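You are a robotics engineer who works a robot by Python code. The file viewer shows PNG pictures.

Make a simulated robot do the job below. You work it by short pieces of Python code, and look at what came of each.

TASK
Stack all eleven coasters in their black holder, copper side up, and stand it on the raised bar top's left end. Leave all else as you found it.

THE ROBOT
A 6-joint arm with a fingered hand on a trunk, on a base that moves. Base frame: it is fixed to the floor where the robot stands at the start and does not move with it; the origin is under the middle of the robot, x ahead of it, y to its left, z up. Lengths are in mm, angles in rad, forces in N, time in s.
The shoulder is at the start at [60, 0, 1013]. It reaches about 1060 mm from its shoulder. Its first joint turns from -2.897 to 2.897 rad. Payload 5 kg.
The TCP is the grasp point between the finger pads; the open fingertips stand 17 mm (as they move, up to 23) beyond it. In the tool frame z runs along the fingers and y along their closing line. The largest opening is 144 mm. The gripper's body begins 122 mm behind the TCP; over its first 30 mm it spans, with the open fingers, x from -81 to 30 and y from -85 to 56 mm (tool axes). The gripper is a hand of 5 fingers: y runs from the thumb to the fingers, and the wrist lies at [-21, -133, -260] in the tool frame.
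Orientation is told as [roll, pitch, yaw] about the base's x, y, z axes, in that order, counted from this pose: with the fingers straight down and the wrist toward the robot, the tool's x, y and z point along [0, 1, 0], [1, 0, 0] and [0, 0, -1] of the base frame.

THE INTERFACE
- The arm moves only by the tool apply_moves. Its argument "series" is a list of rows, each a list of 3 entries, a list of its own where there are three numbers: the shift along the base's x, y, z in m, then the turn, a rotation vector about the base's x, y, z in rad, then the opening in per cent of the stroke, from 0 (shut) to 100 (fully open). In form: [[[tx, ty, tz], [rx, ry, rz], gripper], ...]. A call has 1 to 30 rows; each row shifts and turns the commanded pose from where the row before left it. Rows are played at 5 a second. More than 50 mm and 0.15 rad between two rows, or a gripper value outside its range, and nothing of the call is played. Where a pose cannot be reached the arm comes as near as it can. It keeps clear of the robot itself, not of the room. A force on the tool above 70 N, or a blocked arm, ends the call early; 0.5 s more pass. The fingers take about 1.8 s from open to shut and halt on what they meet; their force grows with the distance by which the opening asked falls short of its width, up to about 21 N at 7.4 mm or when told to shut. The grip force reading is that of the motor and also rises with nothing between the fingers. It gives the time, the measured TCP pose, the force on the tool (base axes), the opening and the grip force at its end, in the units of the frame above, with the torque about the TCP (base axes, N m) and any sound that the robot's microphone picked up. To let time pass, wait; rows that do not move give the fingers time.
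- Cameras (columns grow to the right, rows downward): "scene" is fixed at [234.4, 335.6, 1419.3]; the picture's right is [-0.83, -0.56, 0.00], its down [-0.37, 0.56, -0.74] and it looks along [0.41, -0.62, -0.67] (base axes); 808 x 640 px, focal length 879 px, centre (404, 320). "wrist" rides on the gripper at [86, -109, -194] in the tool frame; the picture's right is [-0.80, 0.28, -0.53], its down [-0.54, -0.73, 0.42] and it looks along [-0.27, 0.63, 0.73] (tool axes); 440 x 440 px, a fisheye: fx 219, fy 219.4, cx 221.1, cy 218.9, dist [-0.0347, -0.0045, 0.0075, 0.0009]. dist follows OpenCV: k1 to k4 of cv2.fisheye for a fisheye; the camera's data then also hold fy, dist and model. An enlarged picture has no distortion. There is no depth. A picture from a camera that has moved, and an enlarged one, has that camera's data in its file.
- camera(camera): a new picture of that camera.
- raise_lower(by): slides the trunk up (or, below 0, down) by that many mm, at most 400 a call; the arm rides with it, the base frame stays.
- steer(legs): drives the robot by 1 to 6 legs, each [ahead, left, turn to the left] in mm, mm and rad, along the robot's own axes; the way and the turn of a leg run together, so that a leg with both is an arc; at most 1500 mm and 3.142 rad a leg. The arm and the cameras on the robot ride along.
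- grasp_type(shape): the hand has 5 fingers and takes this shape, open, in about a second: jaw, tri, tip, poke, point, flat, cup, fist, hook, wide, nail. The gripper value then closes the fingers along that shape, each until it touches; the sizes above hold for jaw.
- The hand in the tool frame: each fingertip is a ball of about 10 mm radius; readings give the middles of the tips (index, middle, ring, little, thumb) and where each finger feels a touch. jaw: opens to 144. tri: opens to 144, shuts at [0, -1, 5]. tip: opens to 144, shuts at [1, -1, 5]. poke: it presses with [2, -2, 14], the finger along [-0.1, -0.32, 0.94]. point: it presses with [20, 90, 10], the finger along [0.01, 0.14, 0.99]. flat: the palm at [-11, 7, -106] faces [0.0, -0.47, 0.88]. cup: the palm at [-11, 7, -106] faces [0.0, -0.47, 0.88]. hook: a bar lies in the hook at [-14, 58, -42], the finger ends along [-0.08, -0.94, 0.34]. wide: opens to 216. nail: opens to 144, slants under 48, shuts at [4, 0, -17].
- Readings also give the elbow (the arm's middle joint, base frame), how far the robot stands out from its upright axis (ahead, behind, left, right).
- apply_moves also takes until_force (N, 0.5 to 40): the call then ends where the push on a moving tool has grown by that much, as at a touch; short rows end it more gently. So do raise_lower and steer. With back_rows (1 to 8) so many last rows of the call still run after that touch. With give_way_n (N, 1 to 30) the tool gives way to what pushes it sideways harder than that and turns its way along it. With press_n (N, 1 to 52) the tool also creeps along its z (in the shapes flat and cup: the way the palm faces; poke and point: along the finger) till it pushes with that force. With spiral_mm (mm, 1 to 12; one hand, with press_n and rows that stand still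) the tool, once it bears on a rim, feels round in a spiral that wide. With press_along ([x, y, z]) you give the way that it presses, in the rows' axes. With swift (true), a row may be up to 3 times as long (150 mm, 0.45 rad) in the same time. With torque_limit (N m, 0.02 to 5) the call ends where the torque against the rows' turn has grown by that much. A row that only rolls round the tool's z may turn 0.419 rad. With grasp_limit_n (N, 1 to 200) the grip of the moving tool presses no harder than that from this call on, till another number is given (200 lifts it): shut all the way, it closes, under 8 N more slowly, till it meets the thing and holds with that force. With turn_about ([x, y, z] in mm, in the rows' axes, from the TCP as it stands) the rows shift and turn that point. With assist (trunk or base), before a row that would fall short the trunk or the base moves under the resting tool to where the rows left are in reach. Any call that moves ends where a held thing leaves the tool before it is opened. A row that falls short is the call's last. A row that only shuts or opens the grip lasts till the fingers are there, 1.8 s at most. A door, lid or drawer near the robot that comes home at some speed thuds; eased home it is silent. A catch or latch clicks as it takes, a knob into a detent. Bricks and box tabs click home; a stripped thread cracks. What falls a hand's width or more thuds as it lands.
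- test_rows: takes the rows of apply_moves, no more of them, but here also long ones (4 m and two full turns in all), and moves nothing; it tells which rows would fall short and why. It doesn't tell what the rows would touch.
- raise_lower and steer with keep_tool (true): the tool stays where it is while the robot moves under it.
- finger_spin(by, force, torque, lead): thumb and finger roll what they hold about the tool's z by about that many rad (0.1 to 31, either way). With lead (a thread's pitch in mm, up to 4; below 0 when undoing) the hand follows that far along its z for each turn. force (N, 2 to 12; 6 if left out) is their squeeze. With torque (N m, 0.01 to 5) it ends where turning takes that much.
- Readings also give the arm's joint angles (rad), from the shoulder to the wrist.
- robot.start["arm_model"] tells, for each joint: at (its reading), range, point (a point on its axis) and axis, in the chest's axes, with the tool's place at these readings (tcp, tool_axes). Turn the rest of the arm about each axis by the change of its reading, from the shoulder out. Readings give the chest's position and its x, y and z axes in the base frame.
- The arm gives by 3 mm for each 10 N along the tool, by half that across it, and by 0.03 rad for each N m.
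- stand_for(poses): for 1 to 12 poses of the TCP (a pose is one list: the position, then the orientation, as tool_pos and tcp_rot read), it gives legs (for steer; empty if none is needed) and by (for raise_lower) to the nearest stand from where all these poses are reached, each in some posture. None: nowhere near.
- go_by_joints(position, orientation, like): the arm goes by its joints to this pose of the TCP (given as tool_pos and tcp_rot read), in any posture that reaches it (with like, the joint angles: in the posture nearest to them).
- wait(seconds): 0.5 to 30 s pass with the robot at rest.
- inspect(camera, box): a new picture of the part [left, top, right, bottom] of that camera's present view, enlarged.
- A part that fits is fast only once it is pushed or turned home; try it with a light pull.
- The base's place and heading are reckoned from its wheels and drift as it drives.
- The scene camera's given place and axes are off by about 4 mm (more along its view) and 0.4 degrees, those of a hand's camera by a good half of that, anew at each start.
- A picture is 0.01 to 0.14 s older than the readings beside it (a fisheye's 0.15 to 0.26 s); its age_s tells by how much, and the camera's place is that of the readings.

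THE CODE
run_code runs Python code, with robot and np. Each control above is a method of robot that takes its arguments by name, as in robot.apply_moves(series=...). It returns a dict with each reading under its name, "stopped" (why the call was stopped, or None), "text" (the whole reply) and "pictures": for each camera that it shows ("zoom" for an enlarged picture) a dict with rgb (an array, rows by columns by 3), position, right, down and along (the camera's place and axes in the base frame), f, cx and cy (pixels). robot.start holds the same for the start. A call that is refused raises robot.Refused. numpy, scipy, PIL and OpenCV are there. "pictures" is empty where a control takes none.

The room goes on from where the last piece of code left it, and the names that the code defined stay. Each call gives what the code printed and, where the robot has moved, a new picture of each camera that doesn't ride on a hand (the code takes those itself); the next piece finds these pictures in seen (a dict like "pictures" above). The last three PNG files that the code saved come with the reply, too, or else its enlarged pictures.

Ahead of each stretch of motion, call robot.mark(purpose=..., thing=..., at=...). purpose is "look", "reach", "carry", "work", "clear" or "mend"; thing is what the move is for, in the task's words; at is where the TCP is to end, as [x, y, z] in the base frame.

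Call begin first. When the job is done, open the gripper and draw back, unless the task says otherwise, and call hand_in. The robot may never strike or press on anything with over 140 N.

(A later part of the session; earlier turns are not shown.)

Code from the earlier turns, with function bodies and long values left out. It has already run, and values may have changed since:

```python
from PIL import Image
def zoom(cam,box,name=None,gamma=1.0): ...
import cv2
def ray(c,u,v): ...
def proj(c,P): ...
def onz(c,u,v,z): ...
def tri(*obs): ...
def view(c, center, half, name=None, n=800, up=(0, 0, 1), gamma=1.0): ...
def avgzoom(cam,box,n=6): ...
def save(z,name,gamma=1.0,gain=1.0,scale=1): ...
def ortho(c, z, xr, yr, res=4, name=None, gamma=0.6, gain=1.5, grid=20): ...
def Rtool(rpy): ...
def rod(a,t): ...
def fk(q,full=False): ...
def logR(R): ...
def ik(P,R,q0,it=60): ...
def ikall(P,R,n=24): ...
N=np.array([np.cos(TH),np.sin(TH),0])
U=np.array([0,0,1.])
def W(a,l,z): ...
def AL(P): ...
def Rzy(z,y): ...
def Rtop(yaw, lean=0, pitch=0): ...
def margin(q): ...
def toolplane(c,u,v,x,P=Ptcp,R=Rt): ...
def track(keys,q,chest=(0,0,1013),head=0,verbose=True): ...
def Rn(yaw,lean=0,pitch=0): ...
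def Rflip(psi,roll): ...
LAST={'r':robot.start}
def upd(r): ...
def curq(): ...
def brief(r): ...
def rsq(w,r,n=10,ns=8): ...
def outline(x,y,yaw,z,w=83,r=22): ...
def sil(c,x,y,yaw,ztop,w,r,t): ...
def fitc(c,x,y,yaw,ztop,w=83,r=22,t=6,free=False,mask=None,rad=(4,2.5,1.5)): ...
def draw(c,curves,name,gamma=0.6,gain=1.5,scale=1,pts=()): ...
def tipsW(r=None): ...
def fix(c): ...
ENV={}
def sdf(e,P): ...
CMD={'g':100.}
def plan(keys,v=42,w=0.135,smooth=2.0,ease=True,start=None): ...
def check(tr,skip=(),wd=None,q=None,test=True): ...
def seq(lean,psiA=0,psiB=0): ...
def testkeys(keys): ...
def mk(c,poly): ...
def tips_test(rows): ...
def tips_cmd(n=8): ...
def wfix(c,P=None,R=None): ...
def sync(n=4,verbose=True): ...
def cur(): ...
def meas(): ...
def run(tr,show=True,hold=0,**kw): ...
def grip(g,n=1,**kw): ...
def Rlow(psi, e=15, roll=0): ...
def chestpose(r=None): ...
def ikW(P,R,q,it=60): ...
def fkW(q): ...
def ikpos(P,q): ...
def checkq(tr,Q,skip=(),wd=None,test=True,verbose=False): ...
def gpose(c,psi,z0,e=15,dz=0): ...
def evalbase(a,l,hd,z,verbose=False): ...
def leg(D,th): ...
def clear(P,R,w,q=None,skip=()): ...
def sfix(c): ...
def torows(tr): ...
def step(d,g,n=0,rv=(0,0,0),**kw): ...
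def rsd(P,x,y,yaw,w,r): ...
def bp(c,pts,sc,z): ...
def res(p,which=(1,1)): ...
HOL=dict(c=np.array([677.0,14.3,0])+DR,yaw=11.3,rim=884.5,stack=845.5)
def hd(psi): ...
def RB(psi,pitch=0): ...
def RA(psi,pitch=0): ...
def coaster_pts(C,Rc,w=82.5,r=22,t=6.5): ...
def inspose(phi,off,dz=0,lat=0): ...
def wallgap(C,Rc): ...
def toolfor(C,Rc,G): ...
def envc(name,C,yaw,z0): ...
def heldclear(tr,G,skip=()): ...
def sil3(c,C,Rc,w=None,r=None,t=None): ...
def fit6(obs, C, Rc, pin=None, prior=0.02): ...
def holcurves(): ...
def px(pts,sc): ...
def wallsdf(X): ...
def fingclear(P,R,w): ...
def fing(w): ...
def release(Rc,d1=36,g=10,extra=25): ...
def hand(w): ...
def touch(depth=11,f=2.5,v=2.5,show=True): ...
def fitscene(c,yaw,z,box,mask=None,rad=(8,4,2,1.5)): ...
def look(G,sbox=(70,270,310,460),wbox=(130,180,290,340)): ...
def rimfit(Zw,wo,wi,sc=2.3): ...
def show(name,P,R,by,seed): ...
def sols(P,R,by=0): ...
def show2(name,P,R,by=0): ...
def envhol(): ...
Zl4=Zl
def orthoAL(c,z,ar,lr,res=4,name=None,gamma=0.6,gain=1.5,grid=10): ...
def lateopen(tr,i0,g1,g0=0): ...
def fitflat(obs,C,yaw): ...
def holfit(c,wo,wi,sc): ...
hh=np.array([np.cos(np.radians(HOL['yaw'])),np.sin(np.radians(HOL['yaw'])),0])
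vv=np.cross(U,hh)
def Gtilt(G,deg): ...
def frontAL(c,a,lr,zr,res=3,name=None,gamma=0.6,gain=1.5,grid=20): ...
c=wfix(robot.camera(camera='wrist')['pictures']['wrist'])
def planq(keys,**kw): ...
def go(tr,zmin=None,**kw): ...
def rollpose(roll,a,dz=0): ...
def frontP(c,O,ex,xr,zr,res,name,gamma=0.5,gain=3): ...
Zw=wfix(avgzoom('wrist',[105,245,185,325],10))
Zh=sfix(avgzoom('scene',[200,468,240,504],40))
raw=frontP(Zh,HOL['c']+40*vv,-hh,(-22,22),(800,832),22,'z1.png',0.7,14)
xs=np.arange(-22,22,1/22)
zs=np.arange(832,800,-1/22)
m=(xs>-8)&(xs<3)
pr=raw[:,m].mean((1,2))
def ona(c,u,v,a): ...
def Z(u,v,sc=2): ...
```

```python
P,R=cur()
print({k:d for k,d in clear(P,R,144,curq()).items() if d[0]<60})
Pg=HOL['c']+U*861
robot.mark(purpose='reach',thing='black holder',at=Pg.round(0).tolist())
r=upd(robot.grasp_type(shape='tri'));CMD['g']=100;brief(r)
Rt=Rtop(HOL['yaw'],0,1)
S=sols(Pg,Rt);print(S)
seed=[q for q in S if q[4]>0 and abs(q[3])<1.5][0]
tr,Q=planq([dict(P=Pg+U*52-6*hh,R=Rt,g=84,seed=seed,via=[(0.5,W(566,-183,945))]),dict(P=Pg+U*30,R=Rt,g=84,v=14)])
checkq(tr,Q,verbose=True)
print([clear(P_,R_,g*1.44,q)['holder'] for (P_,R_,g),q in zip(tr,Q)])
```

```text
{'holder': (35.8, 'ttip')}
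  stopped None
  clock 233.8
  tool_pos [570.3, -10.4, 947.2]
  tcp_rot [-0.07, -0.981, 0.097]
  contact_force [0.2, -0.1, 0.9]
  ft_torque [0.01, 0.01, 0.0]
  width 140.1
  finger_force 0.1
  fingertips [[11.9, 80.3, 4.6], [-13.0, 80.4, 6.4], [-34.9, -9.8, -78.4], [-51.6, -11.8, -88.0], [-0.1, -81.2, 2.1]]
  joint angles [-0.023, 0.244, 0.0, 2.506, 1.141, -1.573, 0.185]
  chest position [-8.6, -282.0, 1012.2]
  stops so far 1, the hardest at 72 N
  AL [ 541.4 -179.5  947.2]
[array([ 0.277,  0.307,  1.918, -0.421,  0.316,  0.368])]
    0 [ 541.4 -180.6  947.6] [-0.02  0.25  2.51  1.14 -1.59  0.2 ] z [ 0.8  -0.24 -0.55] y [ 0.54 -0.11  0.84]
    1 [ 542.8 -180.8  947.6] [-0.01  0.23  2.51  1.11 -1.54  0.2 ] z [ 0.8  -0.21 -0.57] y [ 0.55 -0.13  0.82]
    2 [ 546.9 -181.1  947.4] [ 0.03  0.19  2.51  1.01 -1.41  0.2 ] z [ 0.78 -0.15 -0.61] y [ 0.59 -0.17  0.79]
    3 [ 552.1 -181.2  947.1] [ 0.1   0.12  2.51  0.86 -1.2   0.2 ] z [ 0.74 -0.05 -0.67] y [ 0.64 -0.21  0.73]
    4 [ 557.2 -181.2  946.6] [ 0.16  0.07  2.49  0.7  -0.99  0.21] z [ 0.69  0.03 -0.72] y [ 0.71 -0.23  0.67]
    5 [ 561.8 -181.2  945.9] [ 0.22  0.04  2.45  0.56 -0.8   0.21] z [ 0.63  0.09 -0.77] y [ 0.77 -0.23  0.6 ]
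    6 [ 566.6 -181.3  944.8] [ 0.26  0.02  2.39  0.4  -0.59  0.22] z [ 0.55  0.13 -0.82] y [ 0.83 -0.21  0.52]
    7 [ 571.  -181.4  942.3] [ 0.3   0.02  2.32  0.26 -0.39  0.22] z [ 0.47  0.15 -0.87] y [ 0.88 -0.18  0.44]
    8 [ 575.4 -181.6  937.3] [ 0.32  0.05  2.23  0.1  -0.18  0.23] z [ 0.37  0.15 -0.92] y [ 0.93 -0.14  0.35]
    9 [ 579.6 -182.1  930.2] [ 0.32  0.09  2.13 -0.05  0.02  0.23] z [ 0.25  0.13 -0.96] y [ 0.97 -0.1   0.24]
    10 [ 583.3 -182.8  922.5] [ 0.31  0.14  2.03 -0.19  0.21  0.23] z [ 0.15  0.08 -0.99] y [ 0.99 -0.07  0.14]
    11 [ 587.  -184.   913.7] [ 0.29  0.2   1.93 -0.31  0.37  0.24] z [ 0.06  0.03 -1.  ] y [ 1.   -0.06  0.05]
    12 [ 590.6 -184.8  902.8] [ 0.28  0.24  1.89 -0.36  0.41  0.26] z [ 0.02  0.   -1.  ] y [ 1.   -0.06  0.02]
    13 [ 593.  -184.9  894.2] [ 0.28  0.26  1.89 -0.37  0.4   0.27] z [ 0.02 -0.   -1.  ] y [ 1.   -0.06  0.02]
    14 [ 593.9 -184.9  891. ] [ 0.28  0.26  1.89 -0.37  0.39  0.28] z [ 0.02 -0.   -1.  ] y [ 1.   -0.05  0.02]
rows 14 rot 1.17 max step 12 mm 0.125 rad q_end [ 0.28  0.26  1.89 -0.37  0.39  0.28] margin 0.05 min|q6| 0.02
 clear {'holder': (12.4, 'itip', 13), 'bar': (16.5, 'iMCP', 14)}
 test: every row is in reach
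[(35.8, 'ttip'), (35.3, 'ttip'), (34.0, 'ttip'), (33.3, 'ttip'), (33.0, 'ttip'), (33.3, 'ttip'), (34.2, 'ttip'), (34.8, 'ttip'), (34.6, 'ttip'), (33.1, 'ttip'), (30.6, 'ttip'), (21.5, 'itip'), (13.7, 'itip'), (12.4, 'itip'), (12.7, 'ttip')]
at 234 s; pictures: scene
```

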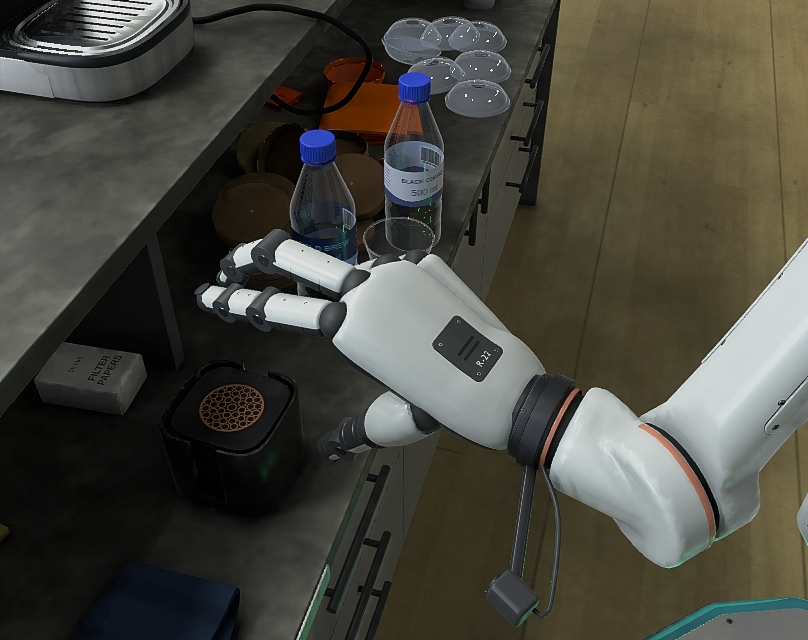

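```python
Zs=sfix(avgzoom('scene',[185,215,385,350],3));P,R=cur()
for nm,x,(u,v) in (('mPIP',-13,(272,247)),('mDIP',-13,(238,262)),('iPIP',12,(263,303)),('iDIP',12,(229,298)),('iMCP',12,(333,317)),('mMCP',-13,(360,277))):
    sc_=sfix(seen['scene']);p=sc_['position'];d=np.ravel(onz(sc_,u,v,900))-p
    t=(x-(p-P)@R[:,0])/(d@R[:,0]);print(nm,((p+t*d-P)@R).round(0))
draw(Zs,[],'z1.png',0.7,1.3,1.4,pts=[(P+R@np.array(x),12) for x in ((-13,88,-48),(-13,91,-14),(-13,47,-112),(12,66,-44),(12,47,-108))])
```

```text
mPIP [-13.  90. -56.]
mDIP [-13.  86. -11.]
iPIP [ 12.  62. -46.]
iDIP [ 12.  71. -14.]
iMCP [  12.   42. -105.]
mMCP [ -13.   54. -119.]
at 234 s; pictures: z1.png
```

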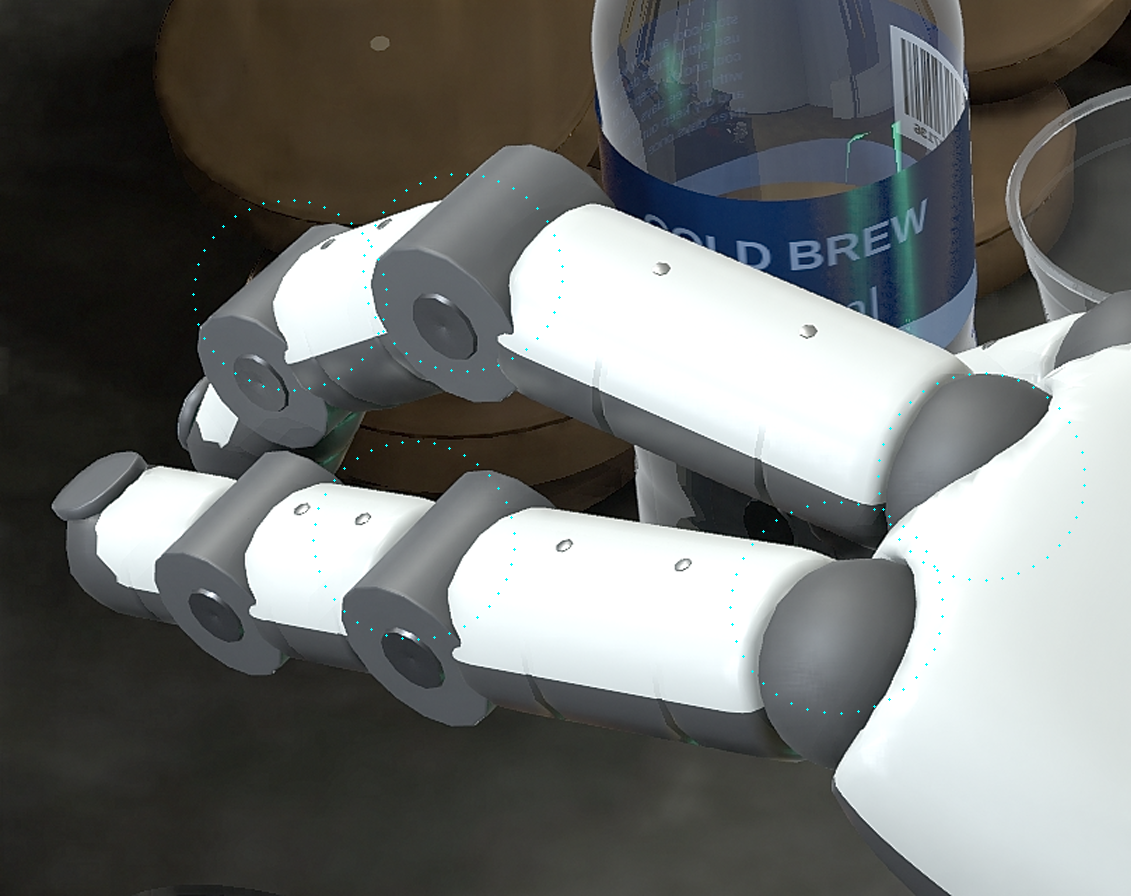

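```python
_hand0=hand
def hand(w):
    nm,c,rr=_hand0(w);k=[i for i,n in enumerate(nm) if n not in('mPIP','mDIP')]
    nm=[nm[i] for i in k];c=c[k].copy();rr=rr[k]
    for i,n in enumerate(nm):
        if n in('itip','iDIP'):c[i,0]=12
    yp=89-(140-w)*0.25;ch=[np.array(x,float) for x in ([-13,46,-110],[-13,yp,-53],[-13,w/2+17,-14],[-13,w/2+10,6])]
    ex=[ch[0]+(ch[1]-ch[0])*s for s in (0,.2,.4,.6,.8,1)]+[(ch[1]+ch[2])/2,ch[2],ch[3]]
    return nm+['mid']*9,np.r_[c,ex],np.r_[rr,[12.5]*6+[11,11,9.5]]
R1=Rtop(HOL['yaw'],0,12);S1=sols(Pg+U*42-17*hh,R1);print(S1)
tr,Q=planq([dict(P=Pg+U*40-9*hh,R=Rtop(HOL['yaw'],0,4),g=81,seed=[0.29,0.2,1.95,-0.3,0.3,0.25],via=[(0.5,W(560,-183,930)),(0.8,W(574,-183,911))]),dict(P=Pg+U*24,R=Rt,g=81,v=10),dict(P=Pg,R=Rt,g=81,v=12)])
tr=[(P_,R_,100 if i==0 else max(81,100-i*5)) for i,(P_,R_,g) in enumerate(tr)]
checkq(tr,Q,verbose=True)
for k in ('holder','bar','counter'):print(k,[clear(P_,R_,g*1.44,q)[k][0] for (P_,R_,g),q in zip(tr,Q)])
```

```text
[array([ 0.255,  0.137,  2.114, -1.29 ,  0.155,  1.323]), array([ 0.255,  0.137,  2.114,  1.93 , -0.156, -1.742])]
    0 [ 541.4 -180.6  947.6] [-0.02  0.25  2.51  1.14 -1.59  0.2 ] z [ 0.8  -0.24 -0.55] y [ 0.54 -0.11  0.84]
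    1 [ 542.5 -180.8  947.1] [-0.    0.23  2.51  1.1  -1.54  0.2 ] z [ 0.8  -0.21 -0.57] y [ 0.55 -0.13  0.82]
    2 [ 545.7 -181.2  945.3] [ 0.04  0.18  2.52  0.99 -1.4   0.22] z [ 0.78 -0.13 -0.61] y [ 0.59 -0.17  0.79]
    3 [ 549.7 -181.2  942. ] [ 0.12  0.12  2.52  0.81 -1.19  0.24] z [ 0.74 -0.03 -0.68] y [ 0.65 -0.21  0.72]
    4 [ 554.  -181.1  937.8] [ 0.19  0.08  2.49  0.63 -0.97  0.26] z [ 0.68  0.06 -0.73] y [ 0.72 -0.23  0.65]
    5 [ 558.3 -181.   933.1] [ 0.25  0.05  2.45  0.45 -0.76  0.28] z [ 0.6   0.12 -0.79] y [ 0.79 -0.22  0.57]
    6 [ 563.  -180.8  927.1] [ 0.29  0.05  2.39  0.27 -0.54  0.31] z [ 0.51  0.16 -0.85] y [ 0.86 -0.19  0.48]
    7 [ 567.9 -180.6  919.7] [ 0.32  0.06  2.3   0.09 -0.32  0.33] z [ 0.4   0.17 -0.9 ] y [ 0.91 -0.15  0.38]
    8 [ 572.9 -180.7  912.4] [ 0.32  0.09  2.2  -0.09 -0.11  0.35] z [ 0.29  0.15 -0.95] y [ 0.95 -0.11  0.28]
    9 [ 578.4 -181.6  905.8] [ 0.3   0.14  2.09 -0.27  0.1   0.37] z [ 0.18  0.09 -0.98] y [ 0.98 -0.07  0.17]
    10 [ 584.2 -183.8  900.3] [ 0.28  0.2   1.99 -0.4   0.27  0.38] z [ 0.09  0.02 -1.  ] y [ 0.99 -0.06  0.09]
    11 [ 589.1 -184.8  893.5] [ 0.27  0.24  1.93 -0.42  0.35  0.35] z [ 0.05 -0.   -1.  ] y [ 1.   -0.06  0.05]
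    12 [ 592.7 -184.9  883.9] [ 0.28  0.27  1.91 -0.39  0.36  0.32] z [ 0.02 -0.   -1.  ] y [ 1.   -0.06  0.02]
    13 [ 593.9 -185.   872.7] [ 0.28  0.29  1.91 -0.4   0.34  0.33] z [ 0.02 -0.   -1.  ] y [ 1.   -0.06  0.02]
    14 [ 593.8 -184.9  864.2] [ 0.28  0.3   1.92 -0.42  0.32  0.36] z [ 0.02 -0.   -1.  ] y [ 1.   -0.06  0.02]
    15 [ 593.9 -184.9  861. ] [ 0.28  0.31  1.92 -0.42  0.32  0.37] z [ 0.02 -0.   -1.  ] y [ 1.   -0.05  0.02]
rows 15 rot 1.19 max step 11 mm 0.134 rad q_end [ 0.28  0.31  1.92 -0.42  0.32  0.37] margin 0.05 min|q6| 0.10
 clear {'holder': (4.3, 'tIP', 15), 'bar': (15.9, 'mid', 11)}
 test: every row is in reach
holder [35.8, 33.9, 32.0, 30.8, 30.0, 30.6, 30.7, 29.9, 28.1, 16.6, 9.5, 7.0, 9.6, 6.6, 4.4, 4.3]
bar [67.6, 67.7, 64.2, 58.8, 54.6, 50.8, 45.7, 36.0, 24.3, 20.6, 17.5, 15.9, 17.7, 20.2, 24.0, 25.6]
counter [64.1, 67.5, 71.2, 75.1, 77.9, 78.5, 78.6, 77.9, 77.5, 78.0, 78.2, 74.4, 66.3, 55.6, 47.1, 43.9]
at 234 s; pictures: scene
```

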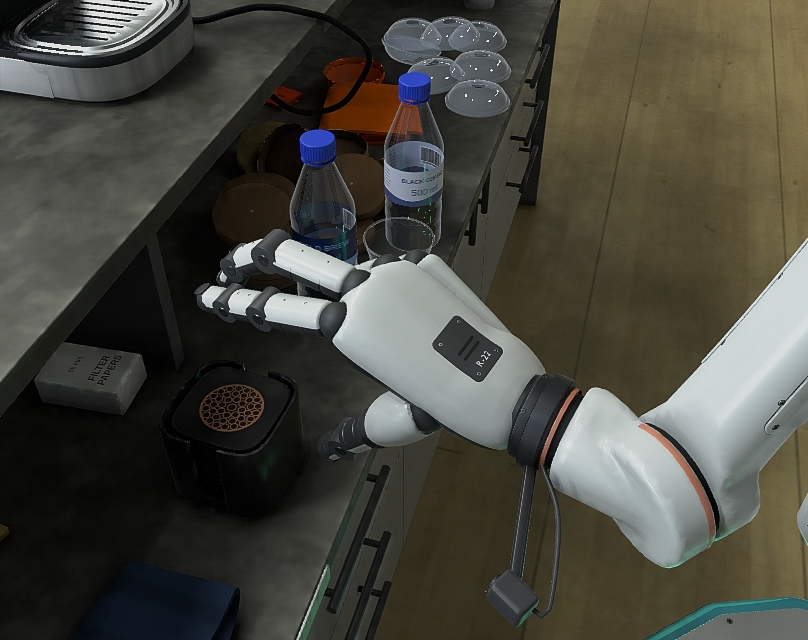

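```python
Pg=HOL['c']+U*865
tr,Q=planq([dict(P=HOL['c']+U*902-9*hh,R=Rtop(HOL['yaw'],0,4),g=81,seed=[0.29,0.2,1.95,-0.3,0.3,0.25],via=[(0.5,W(560,-183,930)),(0.8,W(574,-183,912))]),dict(P=HOL['c']+U*888,R=Rt,g=81,v=9)])
tr=[(P_,R_,100 if i==0 else max(82,100-i*6)) for i,(P_,R_,g) in enumerate(tr)]
checkq(tr,Q)
r=go(tr,zmin=887,hold=2)
P,R=cur();tips=[(P+R@np.array(r['fingertips'][i]),9.5) for i in (0,1,4)]
Zs=sfix(avgzoom('scene',[120,330,340,510],3));draw(Zs,holcurves(),'z1.png',0.55,2.0,1.2,pts=tips)
Zw=wfix(avgzoom('wrist',[90,150,310,370],3));draw(Zw,holcurves(),'z2.png',0.55,2.0,2,pts=tips)
```

```text
rows 13 rot 1.19 max step 9 mm 0.134 rad q_end [ 0.28  0.27  1.9  -0.38  0.38  0.29] margin 0.05 min|q6| 0.10
 clear {'holder': (8.4, 'itip', 11), 'bar': (14.2, 'mid', 12)}
 test: every row is in reach
  stopped None
  clock 237.0
  tool_pos [623.6, -0.1, 888.9]
  tcp_rot [0.006, -0.014, 0.247]
  contact_force [0.7, -0.2, 0.3]
  ft_torque [-0.02, 0.02, -0.02]
  width 120.2
  finger_force 0.1
  fingertips [[13.0, 68.3, 5.9], [-12.3, 68.6, 6.2], [-34.9, -9.8, -78.4], [-51.6, -11.8, -88.0], [-0.2, -69.5, 4.1]]
  joint angles [0.278, 0.269, 0.0, 1.89, -0.361, 0.389, 0.269]
  chest position [-8.1, -282.1, 1012.2]
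  mean force [0.08, -0.27, -0.15]
  joints allow a turn about the tool's z of [0.0, 0.0]
  stops so far 1, the hardest at 72 N
  AL [ 595.4 -185.5  888.9]
  meas-cmd [ 1.6 -0.2  0.9] [0.005 0.005 0.   ]
at 237 s; pictures: scene, z1.png, z2.png
```

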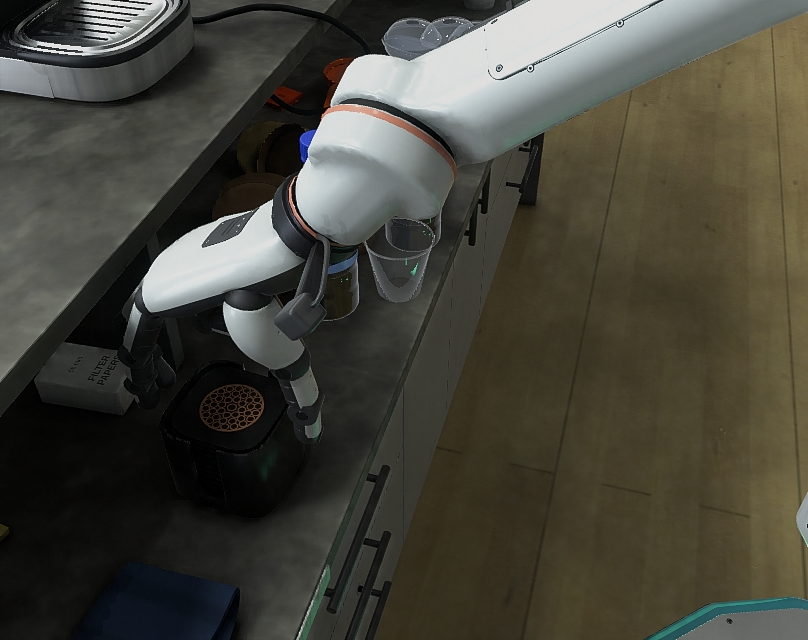

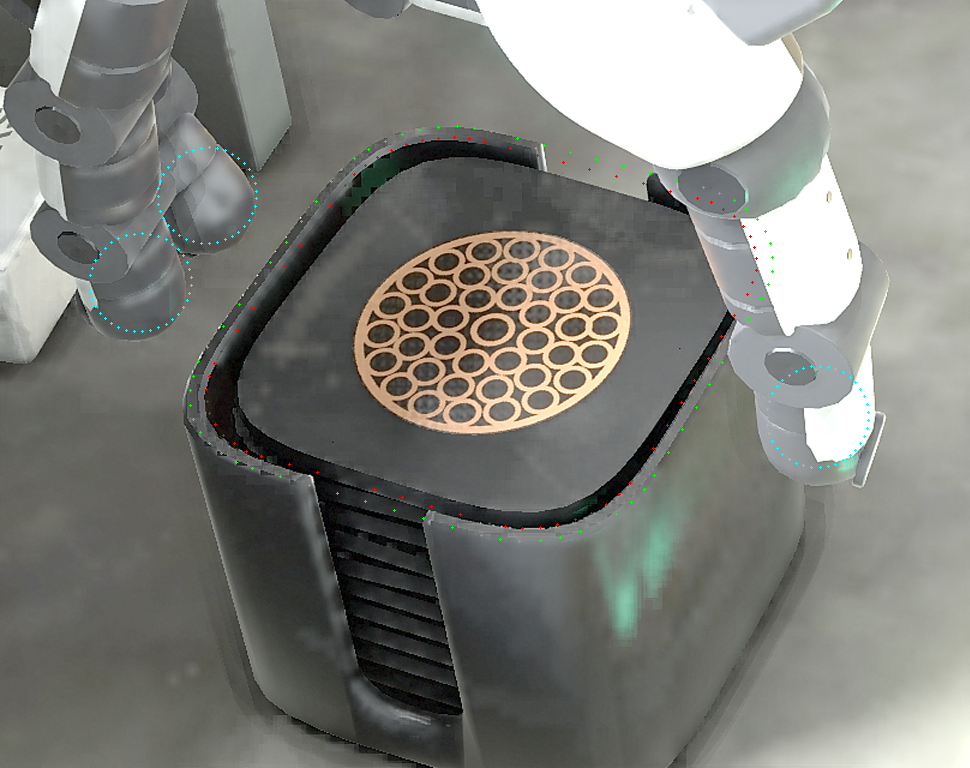

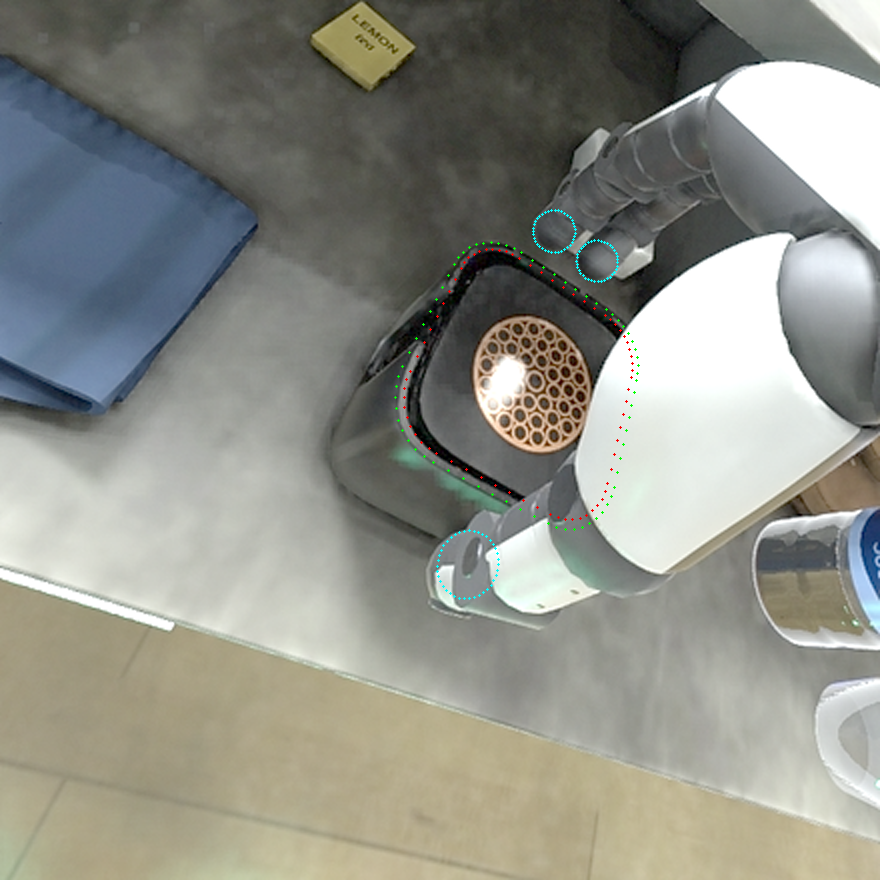

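```python
r=go(plan([(Pg+0.5*hh,Rt,76,10)]),show=False)
r=grip(0,1,grasp_limit_n=200);brief(r)
Zw0=wfix(avgzoom('wrist',[150,190,290,330],3));save(Zw0,'z2.png',0.55,2.0,1.6)
ok=all(r['touch'][i] is not None for i in (0,1,4)) and r['finger_force']>12
print(ok)
if ok:
    P,R=cur();Pl=P+U*14-4*hh
    robot.mark(purpose='carry',thing='black holder',at=W(855,550,1086).round(0).tolist())
    r=go(plan([(Pl,R,0,6)]),hold=3)
    Zw1=wfix(avgzoom('wrist',[150,190,290,330],3));save(Zw1,'z3.png',0.55,2.0,1.6)
    Zs=sfix(avgzoom('scene',[120,330,340,530],3));save(Zs,'z1.png',0.55,2.0)
```

```text
stopped None
  clock 240.2
  tool_pos [623.6, -1.0, 864.8]
  tcp_rot [0.006, -0.016, 0.245]
  contact_force [0.9, 0.4, -0.6]
  ft_torque [0.07, -0.02, -0.06]
  width 91.6
  finger_force 21.2
  fingertips [[13.0, 56.0, 6.5], [-11.9, 55.5, 5.7], [-34.0, -8.8, -86.3], [-51.1, -10.3, -95.2], [-0.3, -55.8, 3.4]]
  joint angles [0.278, 0.302, 0.0, 1.911, -0.393, 0.33, 0.335]
  chest position [-8.0, -282.1, 1012.2]
  mean force [0.73, 0.16, -0.07]
  touch [[11.3, 49.1, 6.0], [-12.7, 49.2, 5.9], None, None, [-0.2, -48.2, 5.0]]
  joints allow a turn about the tool's z of [0.0, 0.0]
  stops so far 1, the hardest at 72 N
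  AL [ 595.1 -186.4  864.8]
True
  stopped None
  clock 242.0
  tool_pos [618.8, -1.6, 879.0]
  tcp_rot [0.006, -0.014, 0.247]
  contact_force [0.4, 0.2, -6.2]
  ft_torque [0.02, 0.0, -0.06]
  width 90.7
  finger_force 21.4
  fingertips [[13.0, 56.0, 6.5], [-11.9, 55.5, 5.7], [-35.6, -6.2, -92.7], [-51.7, -8.5, -99.6], [-0.3, -55.8, 3.4]]
  joint angles [0.278, 0.271, 0.0, 1.915, -0.374, 0.36, 0.298]
  chest position [-7.9, -282.1, 1012.0]
  mean force [0.33, -0.25, -5.34]
  touch [[11.7, 49.5, 6.4], [-11.9, 49.1, 6.1], None, None, [0.3, -47.3, 4.8]]
  joints allow a turn about the tool's z of [0.0, 0.0]
  stops so far 1, the hardest at 72 N
  AL [ 590.3 -185.5  879. ]
  meas-cmd [ 0.2 -0.8 -0. ] [0.005 0.005 0.   ]
at 242 s; pictures: scene, z2.png, z3.png, z1.png
```

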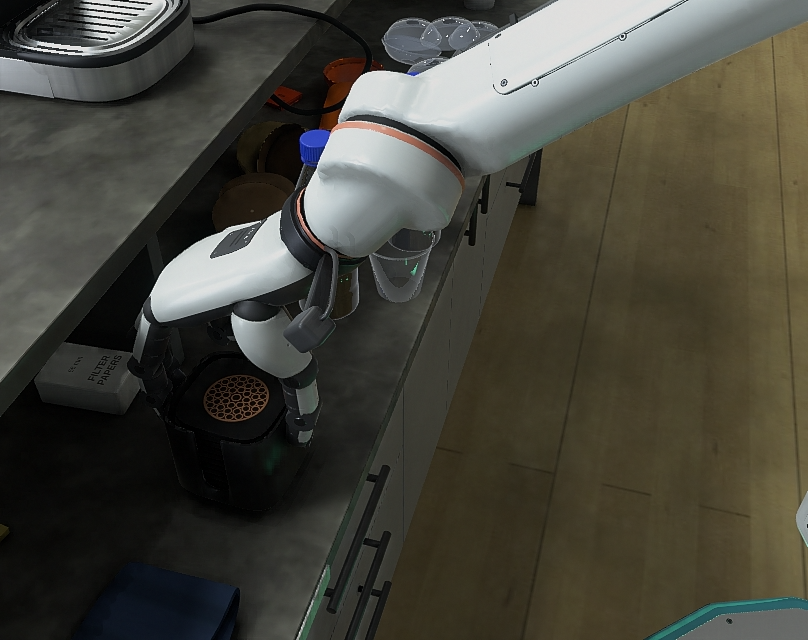

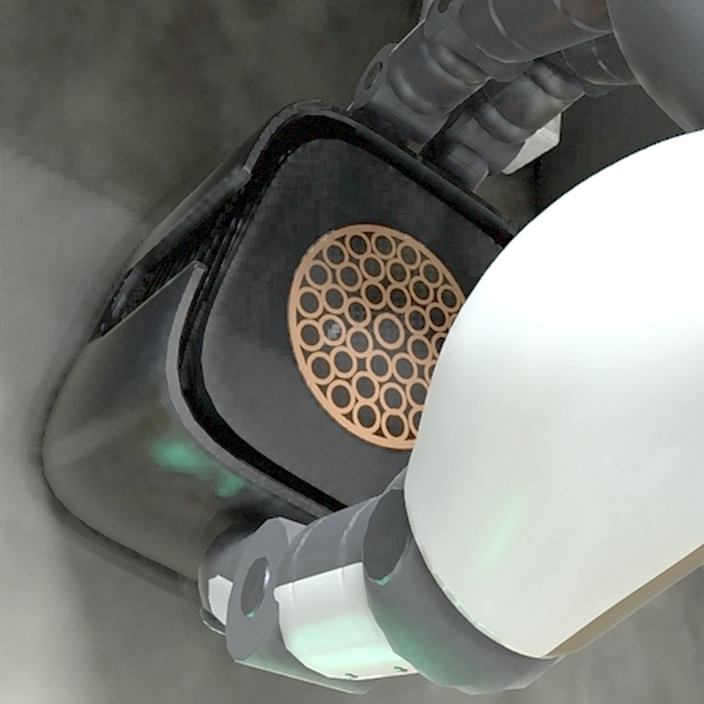

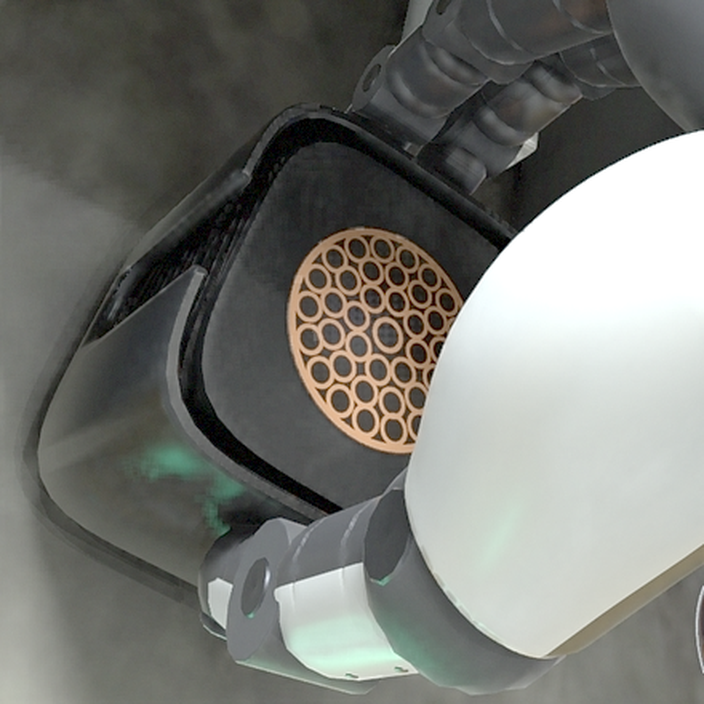

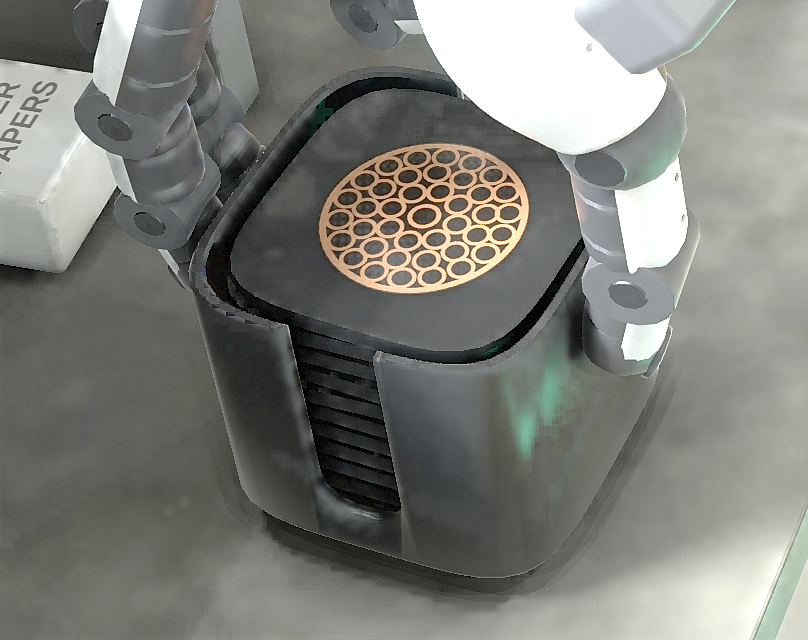

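```python
import inspect as _i
print(CMD['P'],AL(CMD['P']) , CMD.get('g'))
print(LAST['text'])
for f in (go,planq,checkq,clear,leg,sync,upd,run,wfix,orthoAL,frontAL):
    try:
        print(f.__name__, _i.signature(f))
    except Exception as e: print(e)
c=robot.camera(camera='wrist')['pictures']['wrist']
save(c,'w.png',1,1,2)
```

```text
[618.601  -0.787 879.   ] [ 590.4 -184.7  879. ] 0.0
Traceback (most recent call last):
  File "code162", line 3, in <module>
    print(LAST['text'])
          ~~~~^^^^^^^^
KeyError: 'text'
at 242 s; pictures: none, as the robot has not moved
```

```python
print(LAST.keys())
c=robot.camera(camera='wrist')['pictures']['wrist']
save(c,'w.png',1,1,2)
s=robot.camera(camera='scene')['pictures']['scene']
save(s,'s.png',1,1,1)
print(ENV)
```

```text
dict_keys(['r'])
{'counter': ('box', (491.9, -1500, 0), (1100, 1500, 800.4)), 'bar': ('box', (671, -1500, 997), (1100, 1500, 1021)), 'bottle1': ('cyl', (597, -412), 33, 803.5, 940), 'bottle1n': ('cyl', (597, -412), 22, 940, 1005), 'bottle2': ('cyl', (542, -546), 33, 803.5, 1005), 'cup': ('cyl', (529, -450), 39, 803.5, 878), 'holder': ('rsq', (np.float64(594.8), np.float64(-181.0)), -3.1523595330985668, 47.2, 23.5, 800.4, 885), 'cloth': ('box', (510, -45, 803.5), (650, 300, 828.5)), 'tray': ('box', (758, -555, 1021), (1050, -372, 1071.5)), 'mach': ('box', (900, -545, 1024.6), (1060, -365, 1400)), 'mhead': ('box', (760, -550, 1250), (1060, -365, 1400)), 'drink': ('cyl', (965, -254), 45, 1024.6, 1150), 'cups': ('cyl', (960, -55), 60, 1024.6, 1350), 'handle': ('box', (470, -330, 715), (495, -100, 750)), 'wand': ('cyl', (835, -372), 10, 1118, 1260), 'group': ('cyl', (833, -468), 33, 1205, 1260), 'spout': ('cyl', (833, -468), 9, 1193, 1260), 'pf': ('box', (770, -630, 1215), (845, -495, 1245))}
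at 242 s; pictures: w.png, s.png
```

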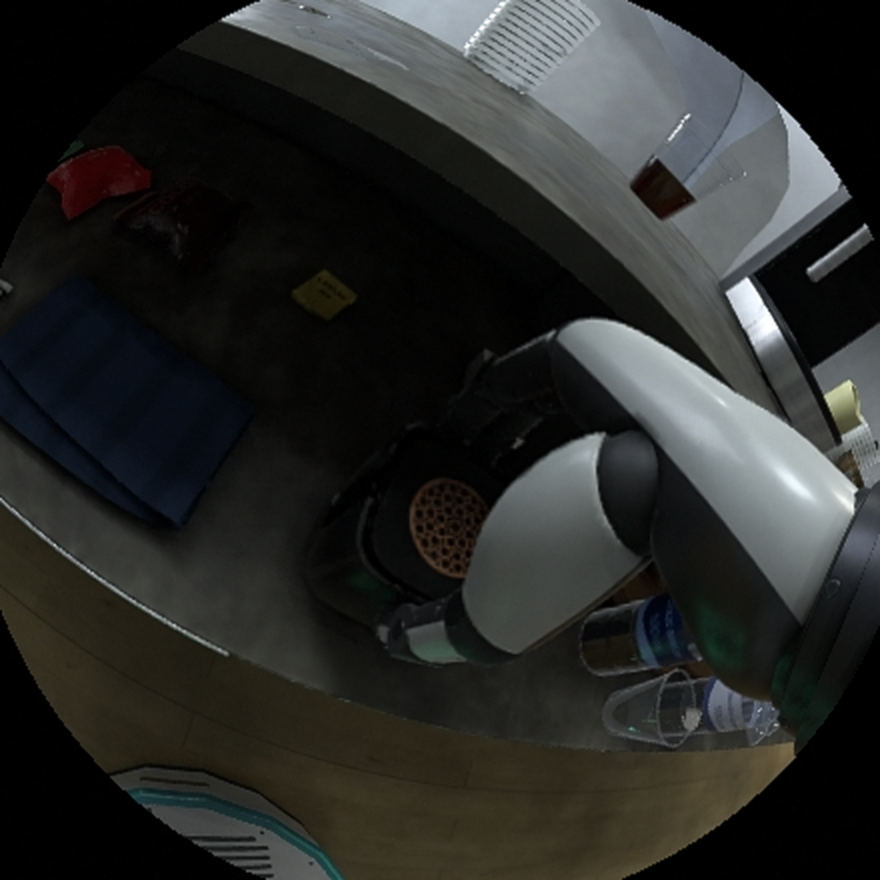

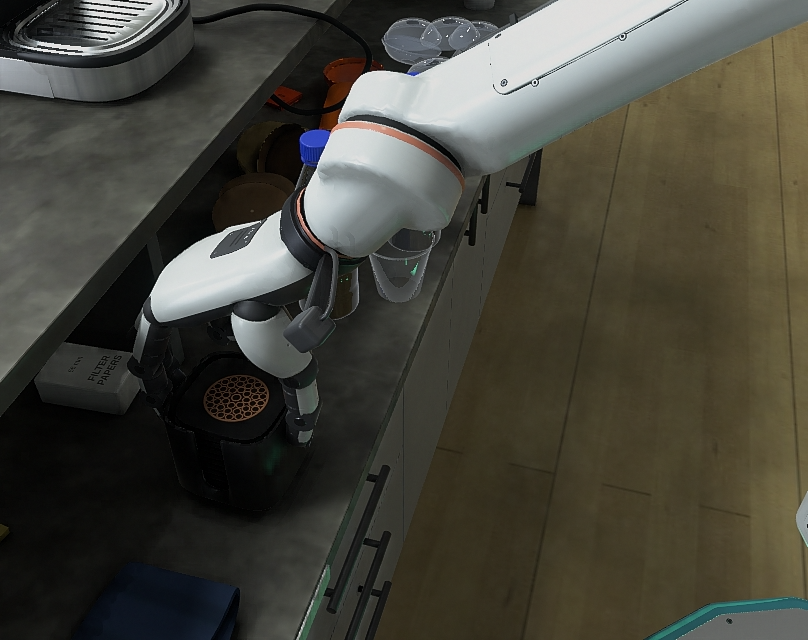

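```python
ENV.pop('holder',None)
print(CMD.keys()); print(LAST['r']['text'])
P0=CMD['P'].copy(); R0=CMD['R'].copy()
print(np.round(R0-Rt,4))
for by in (0,168):
    for z in (962+ (168 if by else 0),):
        print(by,z, sols(W(535,-170,z),Rt,by))
res=planq([dict(P=W(562,-180,897),R=Rt,g=0,v=20),dict(P=W(538,-172,930),R=Rt,g=0,v=25),dict(P=W(535,-170,966),R=Rt,g=0,v=25)])
print(type(res),len(res))
tr,Q=res
print(checkq(tr,Q))
for t in tr: print(np.round(AL(t[0]),1))
```

```text
dict_keys(['g', 'P', 'R', 'tips'])
clock: 242.0
tool_pos: [618.8, -1.6, 879.0]
tcp_rot: [0.006, -0.014, 0.247]
contact_force: [0.4, 0.2, -6.2]
mean force: [0.33, -0.25, -5.34]
ft_torque: [0.02, 0.0, -0.06]
width: 90.7
finger_force: 21.4
shape: tri
fingertips: [[13.0, 56.0, 6.5], [-11.9, 55.5, 5.7], [-35.6, -6.2, -92.7], [-51.7, -8.5, -99.6], [-0.3, -55.8, 3.4]]
touch: [[11.7, 49.5, 6.4], [-11.9, 49.1, 6.1], -, -, [0.3, -47.3, 4.8]]
joint angles: [0.278, 0.271, 0.0, 1.915, -0.374, 0.36, 0.298]
elbow: [159.0, -194.1, 1344.5]
joints allow a turn about the tool's z of: [0.0, 0.0]
trunk travel left (down, up): [-421.0, 169.0]
robot x, y, heading: [-9.9, -283.0, 0.67]
stands out: [756.0, 319.0, 319.0, 319.0]
chest position: [-7.9, -282.1, 1012.0]
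chest axes: [[0.7824, 0.6227, -0.0014], [-0.6227, 0.7824, 0.0001], [0.0011, 0.0008, 1.0]]
stops so far: 1, the hardest at 72 N
[[ 0.  0.  0.]
 [ 0. -0.  0.]
 [ 0.  0.  0.]]
0 962 [array([ 0.158,  0.058,  1.956, -0.723,  0.716,  0.692]), array([ 0.158,  0.058,  1.956,  2.789, -0.716, -2.08 ])]
168 1130 [array([ 0.158,  0.058,  1.956, -0.723,  0.716,  0.692]), array([ 0.158,  0.058,  1.956,  2.789, -0.716, -2.08 ])]
<class 'tuple'> 2
rows 7 rot 0.00 max step 23 mm 0.001 rad q_end [ 0.16  0.05  1.95 -0.72  0.73  0.68] margin 0.59 min|q6| 0.53
 clear {'bar': (21.2, 'iMCP', 0)}
 test: every row is in reach
None
[ 590.4 -184.7  879. ]
[ 586.4 -184.   881.5]
[ 574.3 -181.9  889.5]
[ 559.4 -178.7  902.7]
[ 545.7 -174.5  921.3]
[ 538.1 -171.7  942.3]
[ 535.5 -170.4  960.1]
[ 535. -170.  966.]
at 242 s; pictures: scene
```

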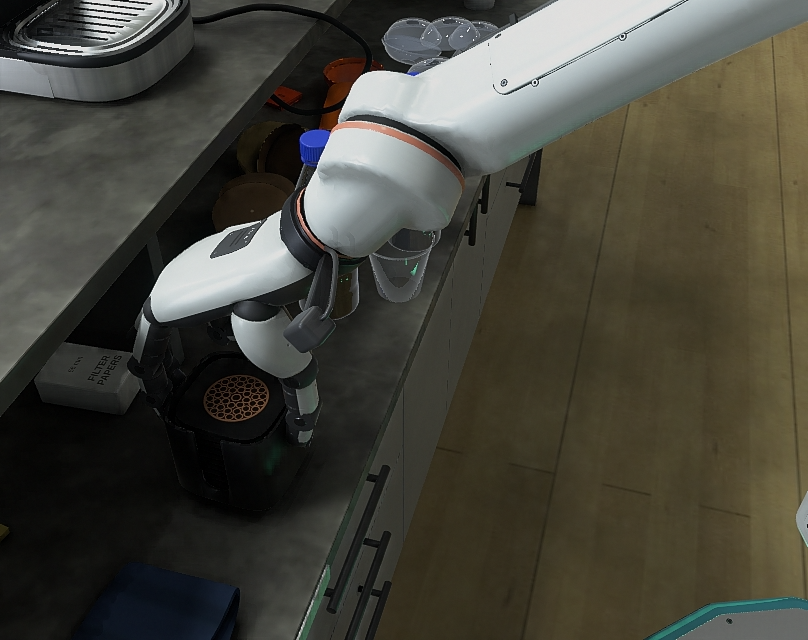

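```python
robot.mark(purpose='carry',thing='black holder',at=[float(x) for x in W(855,550,1086)])
r=go(tr)
r=upd(robot.raise_lower(by=166)); print(r['text'])
sync()
c=robot.camera(camera='wrist')['pictures']['wrist']
save(c,'w.png',0.7,1.2,2)
```

```text
stopped None
  clock 243.7
  tool_pos [562.0, -4.5, 966.5]
  tcp_rot [0.006, -0.016, 0.245]
  contact_force [-0.6, -0.9, -4.7]
  ft_torque [0.03, 0.0, 0.03]
  width 90.1
  finger_force 21.3
  fingertips [[13.0, 56.0, 6.5], [-11.9, 55.5, 5.7], [-36.2, -6.5, -92.9], [-51.7, -8.5, -99.6], [-0.3, -55.8, 3.4]]
  joint angles [0.232, 0.031, 0.0, 1.979, -0.387, 0.567, 0.227]
  chest position [-8.3, -282.2, 1012.0]
  touch [[12.3, 48.2, 6.0], [-11.6, 48.7, 6.0], None, None, [0.4, -47.9, 5.2]]
  joints allow a turn about the tool's z of [2.443, 0.0]
  stops so far 1, the hardest at 72 N
  AL [ 535.2 -171.4  966.5]
  meas-cmd [ 0.6 -1.3  0.5] [ 0.005  0.003 -0.002]
clock: 246.3
tool_pos: [562.0, -3.4, 1131.6]
tcp_rot: [0.006, -0.014, 0.247]
contact_force: [-0.5, 0.0, -5.6]
ft_torque: [0.05, -0.01, -0.01]
width: 89.8
finger_force: 21.3
shape: tri
fingertips: [[13.0, 56.0, 6.5], [-13.0, 56.1, 6.5], [-36.2, -6.5, -92.9], [-51.7, -8.5, -99.6], [0.3, -56.6, 4.7]]
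touch: [[12.7, 48.8, 6.1], [-11.3, 48.0, 6.4], -, -, [1.3, -48.0, 5.3]]
joint angles: [0.232, 0.031, 0.0, 1.981, -0.387, 0.567, 0.227]
elbow: [82.9, -224.8, 1533.6]
trunk travel left (down, up): [-587.0, 3.0]
robot x, y, heading: [-9.9, -283.0, 0.67]
stands out: [711.0, 319.0, 319.0, 319.0]
chest position: [-7.7, -282.2, 1177.7]
chest axes: [[0.7824, 0.6227, -0.0011], [-0.6227, 0.7824, 0.0], [0.0008, 0.0007, 1.0]]
stops so far: 1, the hardest at 72 N
sync: cmd [ 562.2   -3.5 1132.4] was off by [  0.8  -0.3 166.4] reading [562.0, -3.4, 1131.6] tips [[13.0, 55.8, 6.1], [1.0, -56.0, 3.9]]
at 246 s; pictures: scene, w.png
```

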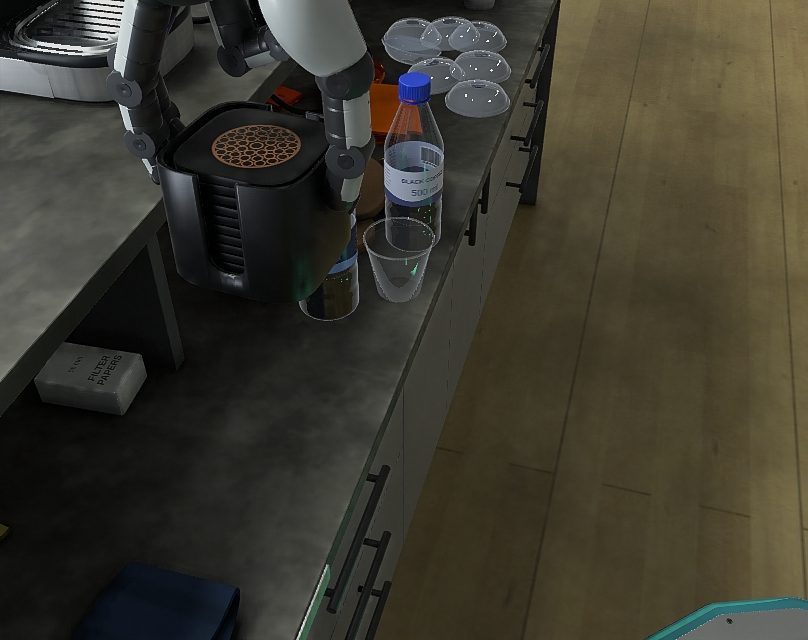

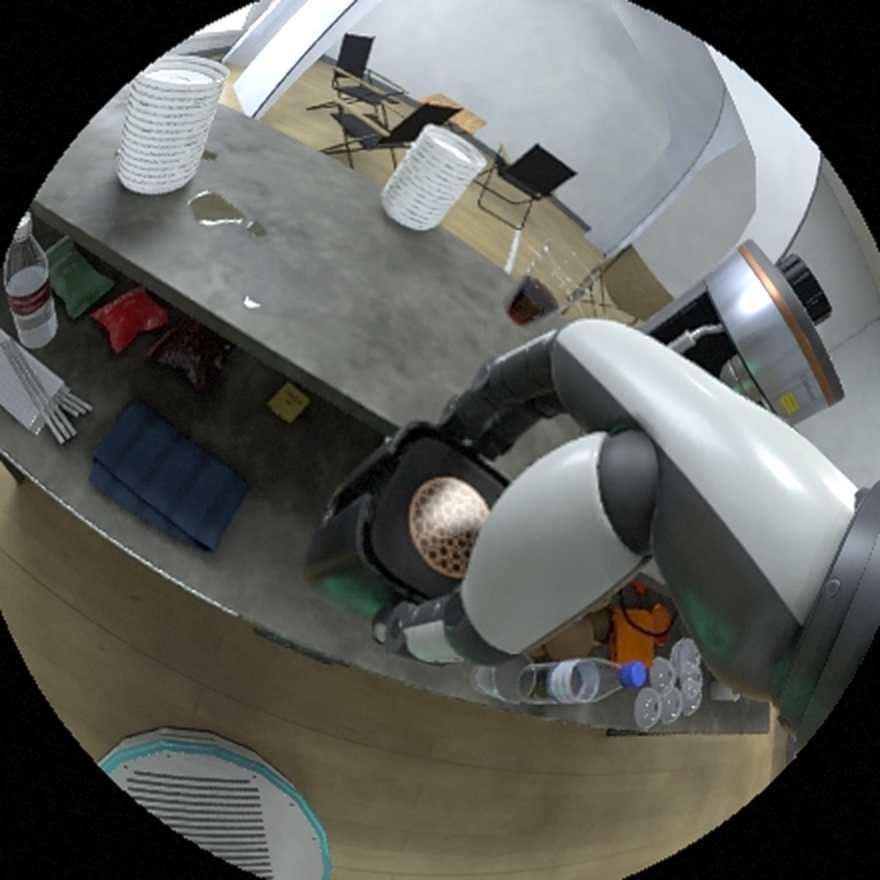

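```python
cw=wfix(c)
im=orthoAL(cw,0,(-400,700),(-600,1100),res=0.5,name='floor.png',gamma=0.7,gain=1.2,grid=100)
im=orthoAL(cw,1021,(560,1120),(-100,750),res=1.1,name='bar.png',gamma=0.8,gain=1.1,grid=50)
z=avgzoom('scene',[110,60,400,330],4); save(z,'hz.png',0.6,1.3,1)
```

```text
at 246 s; pictures: floor.png, bar.png, hz.png
```

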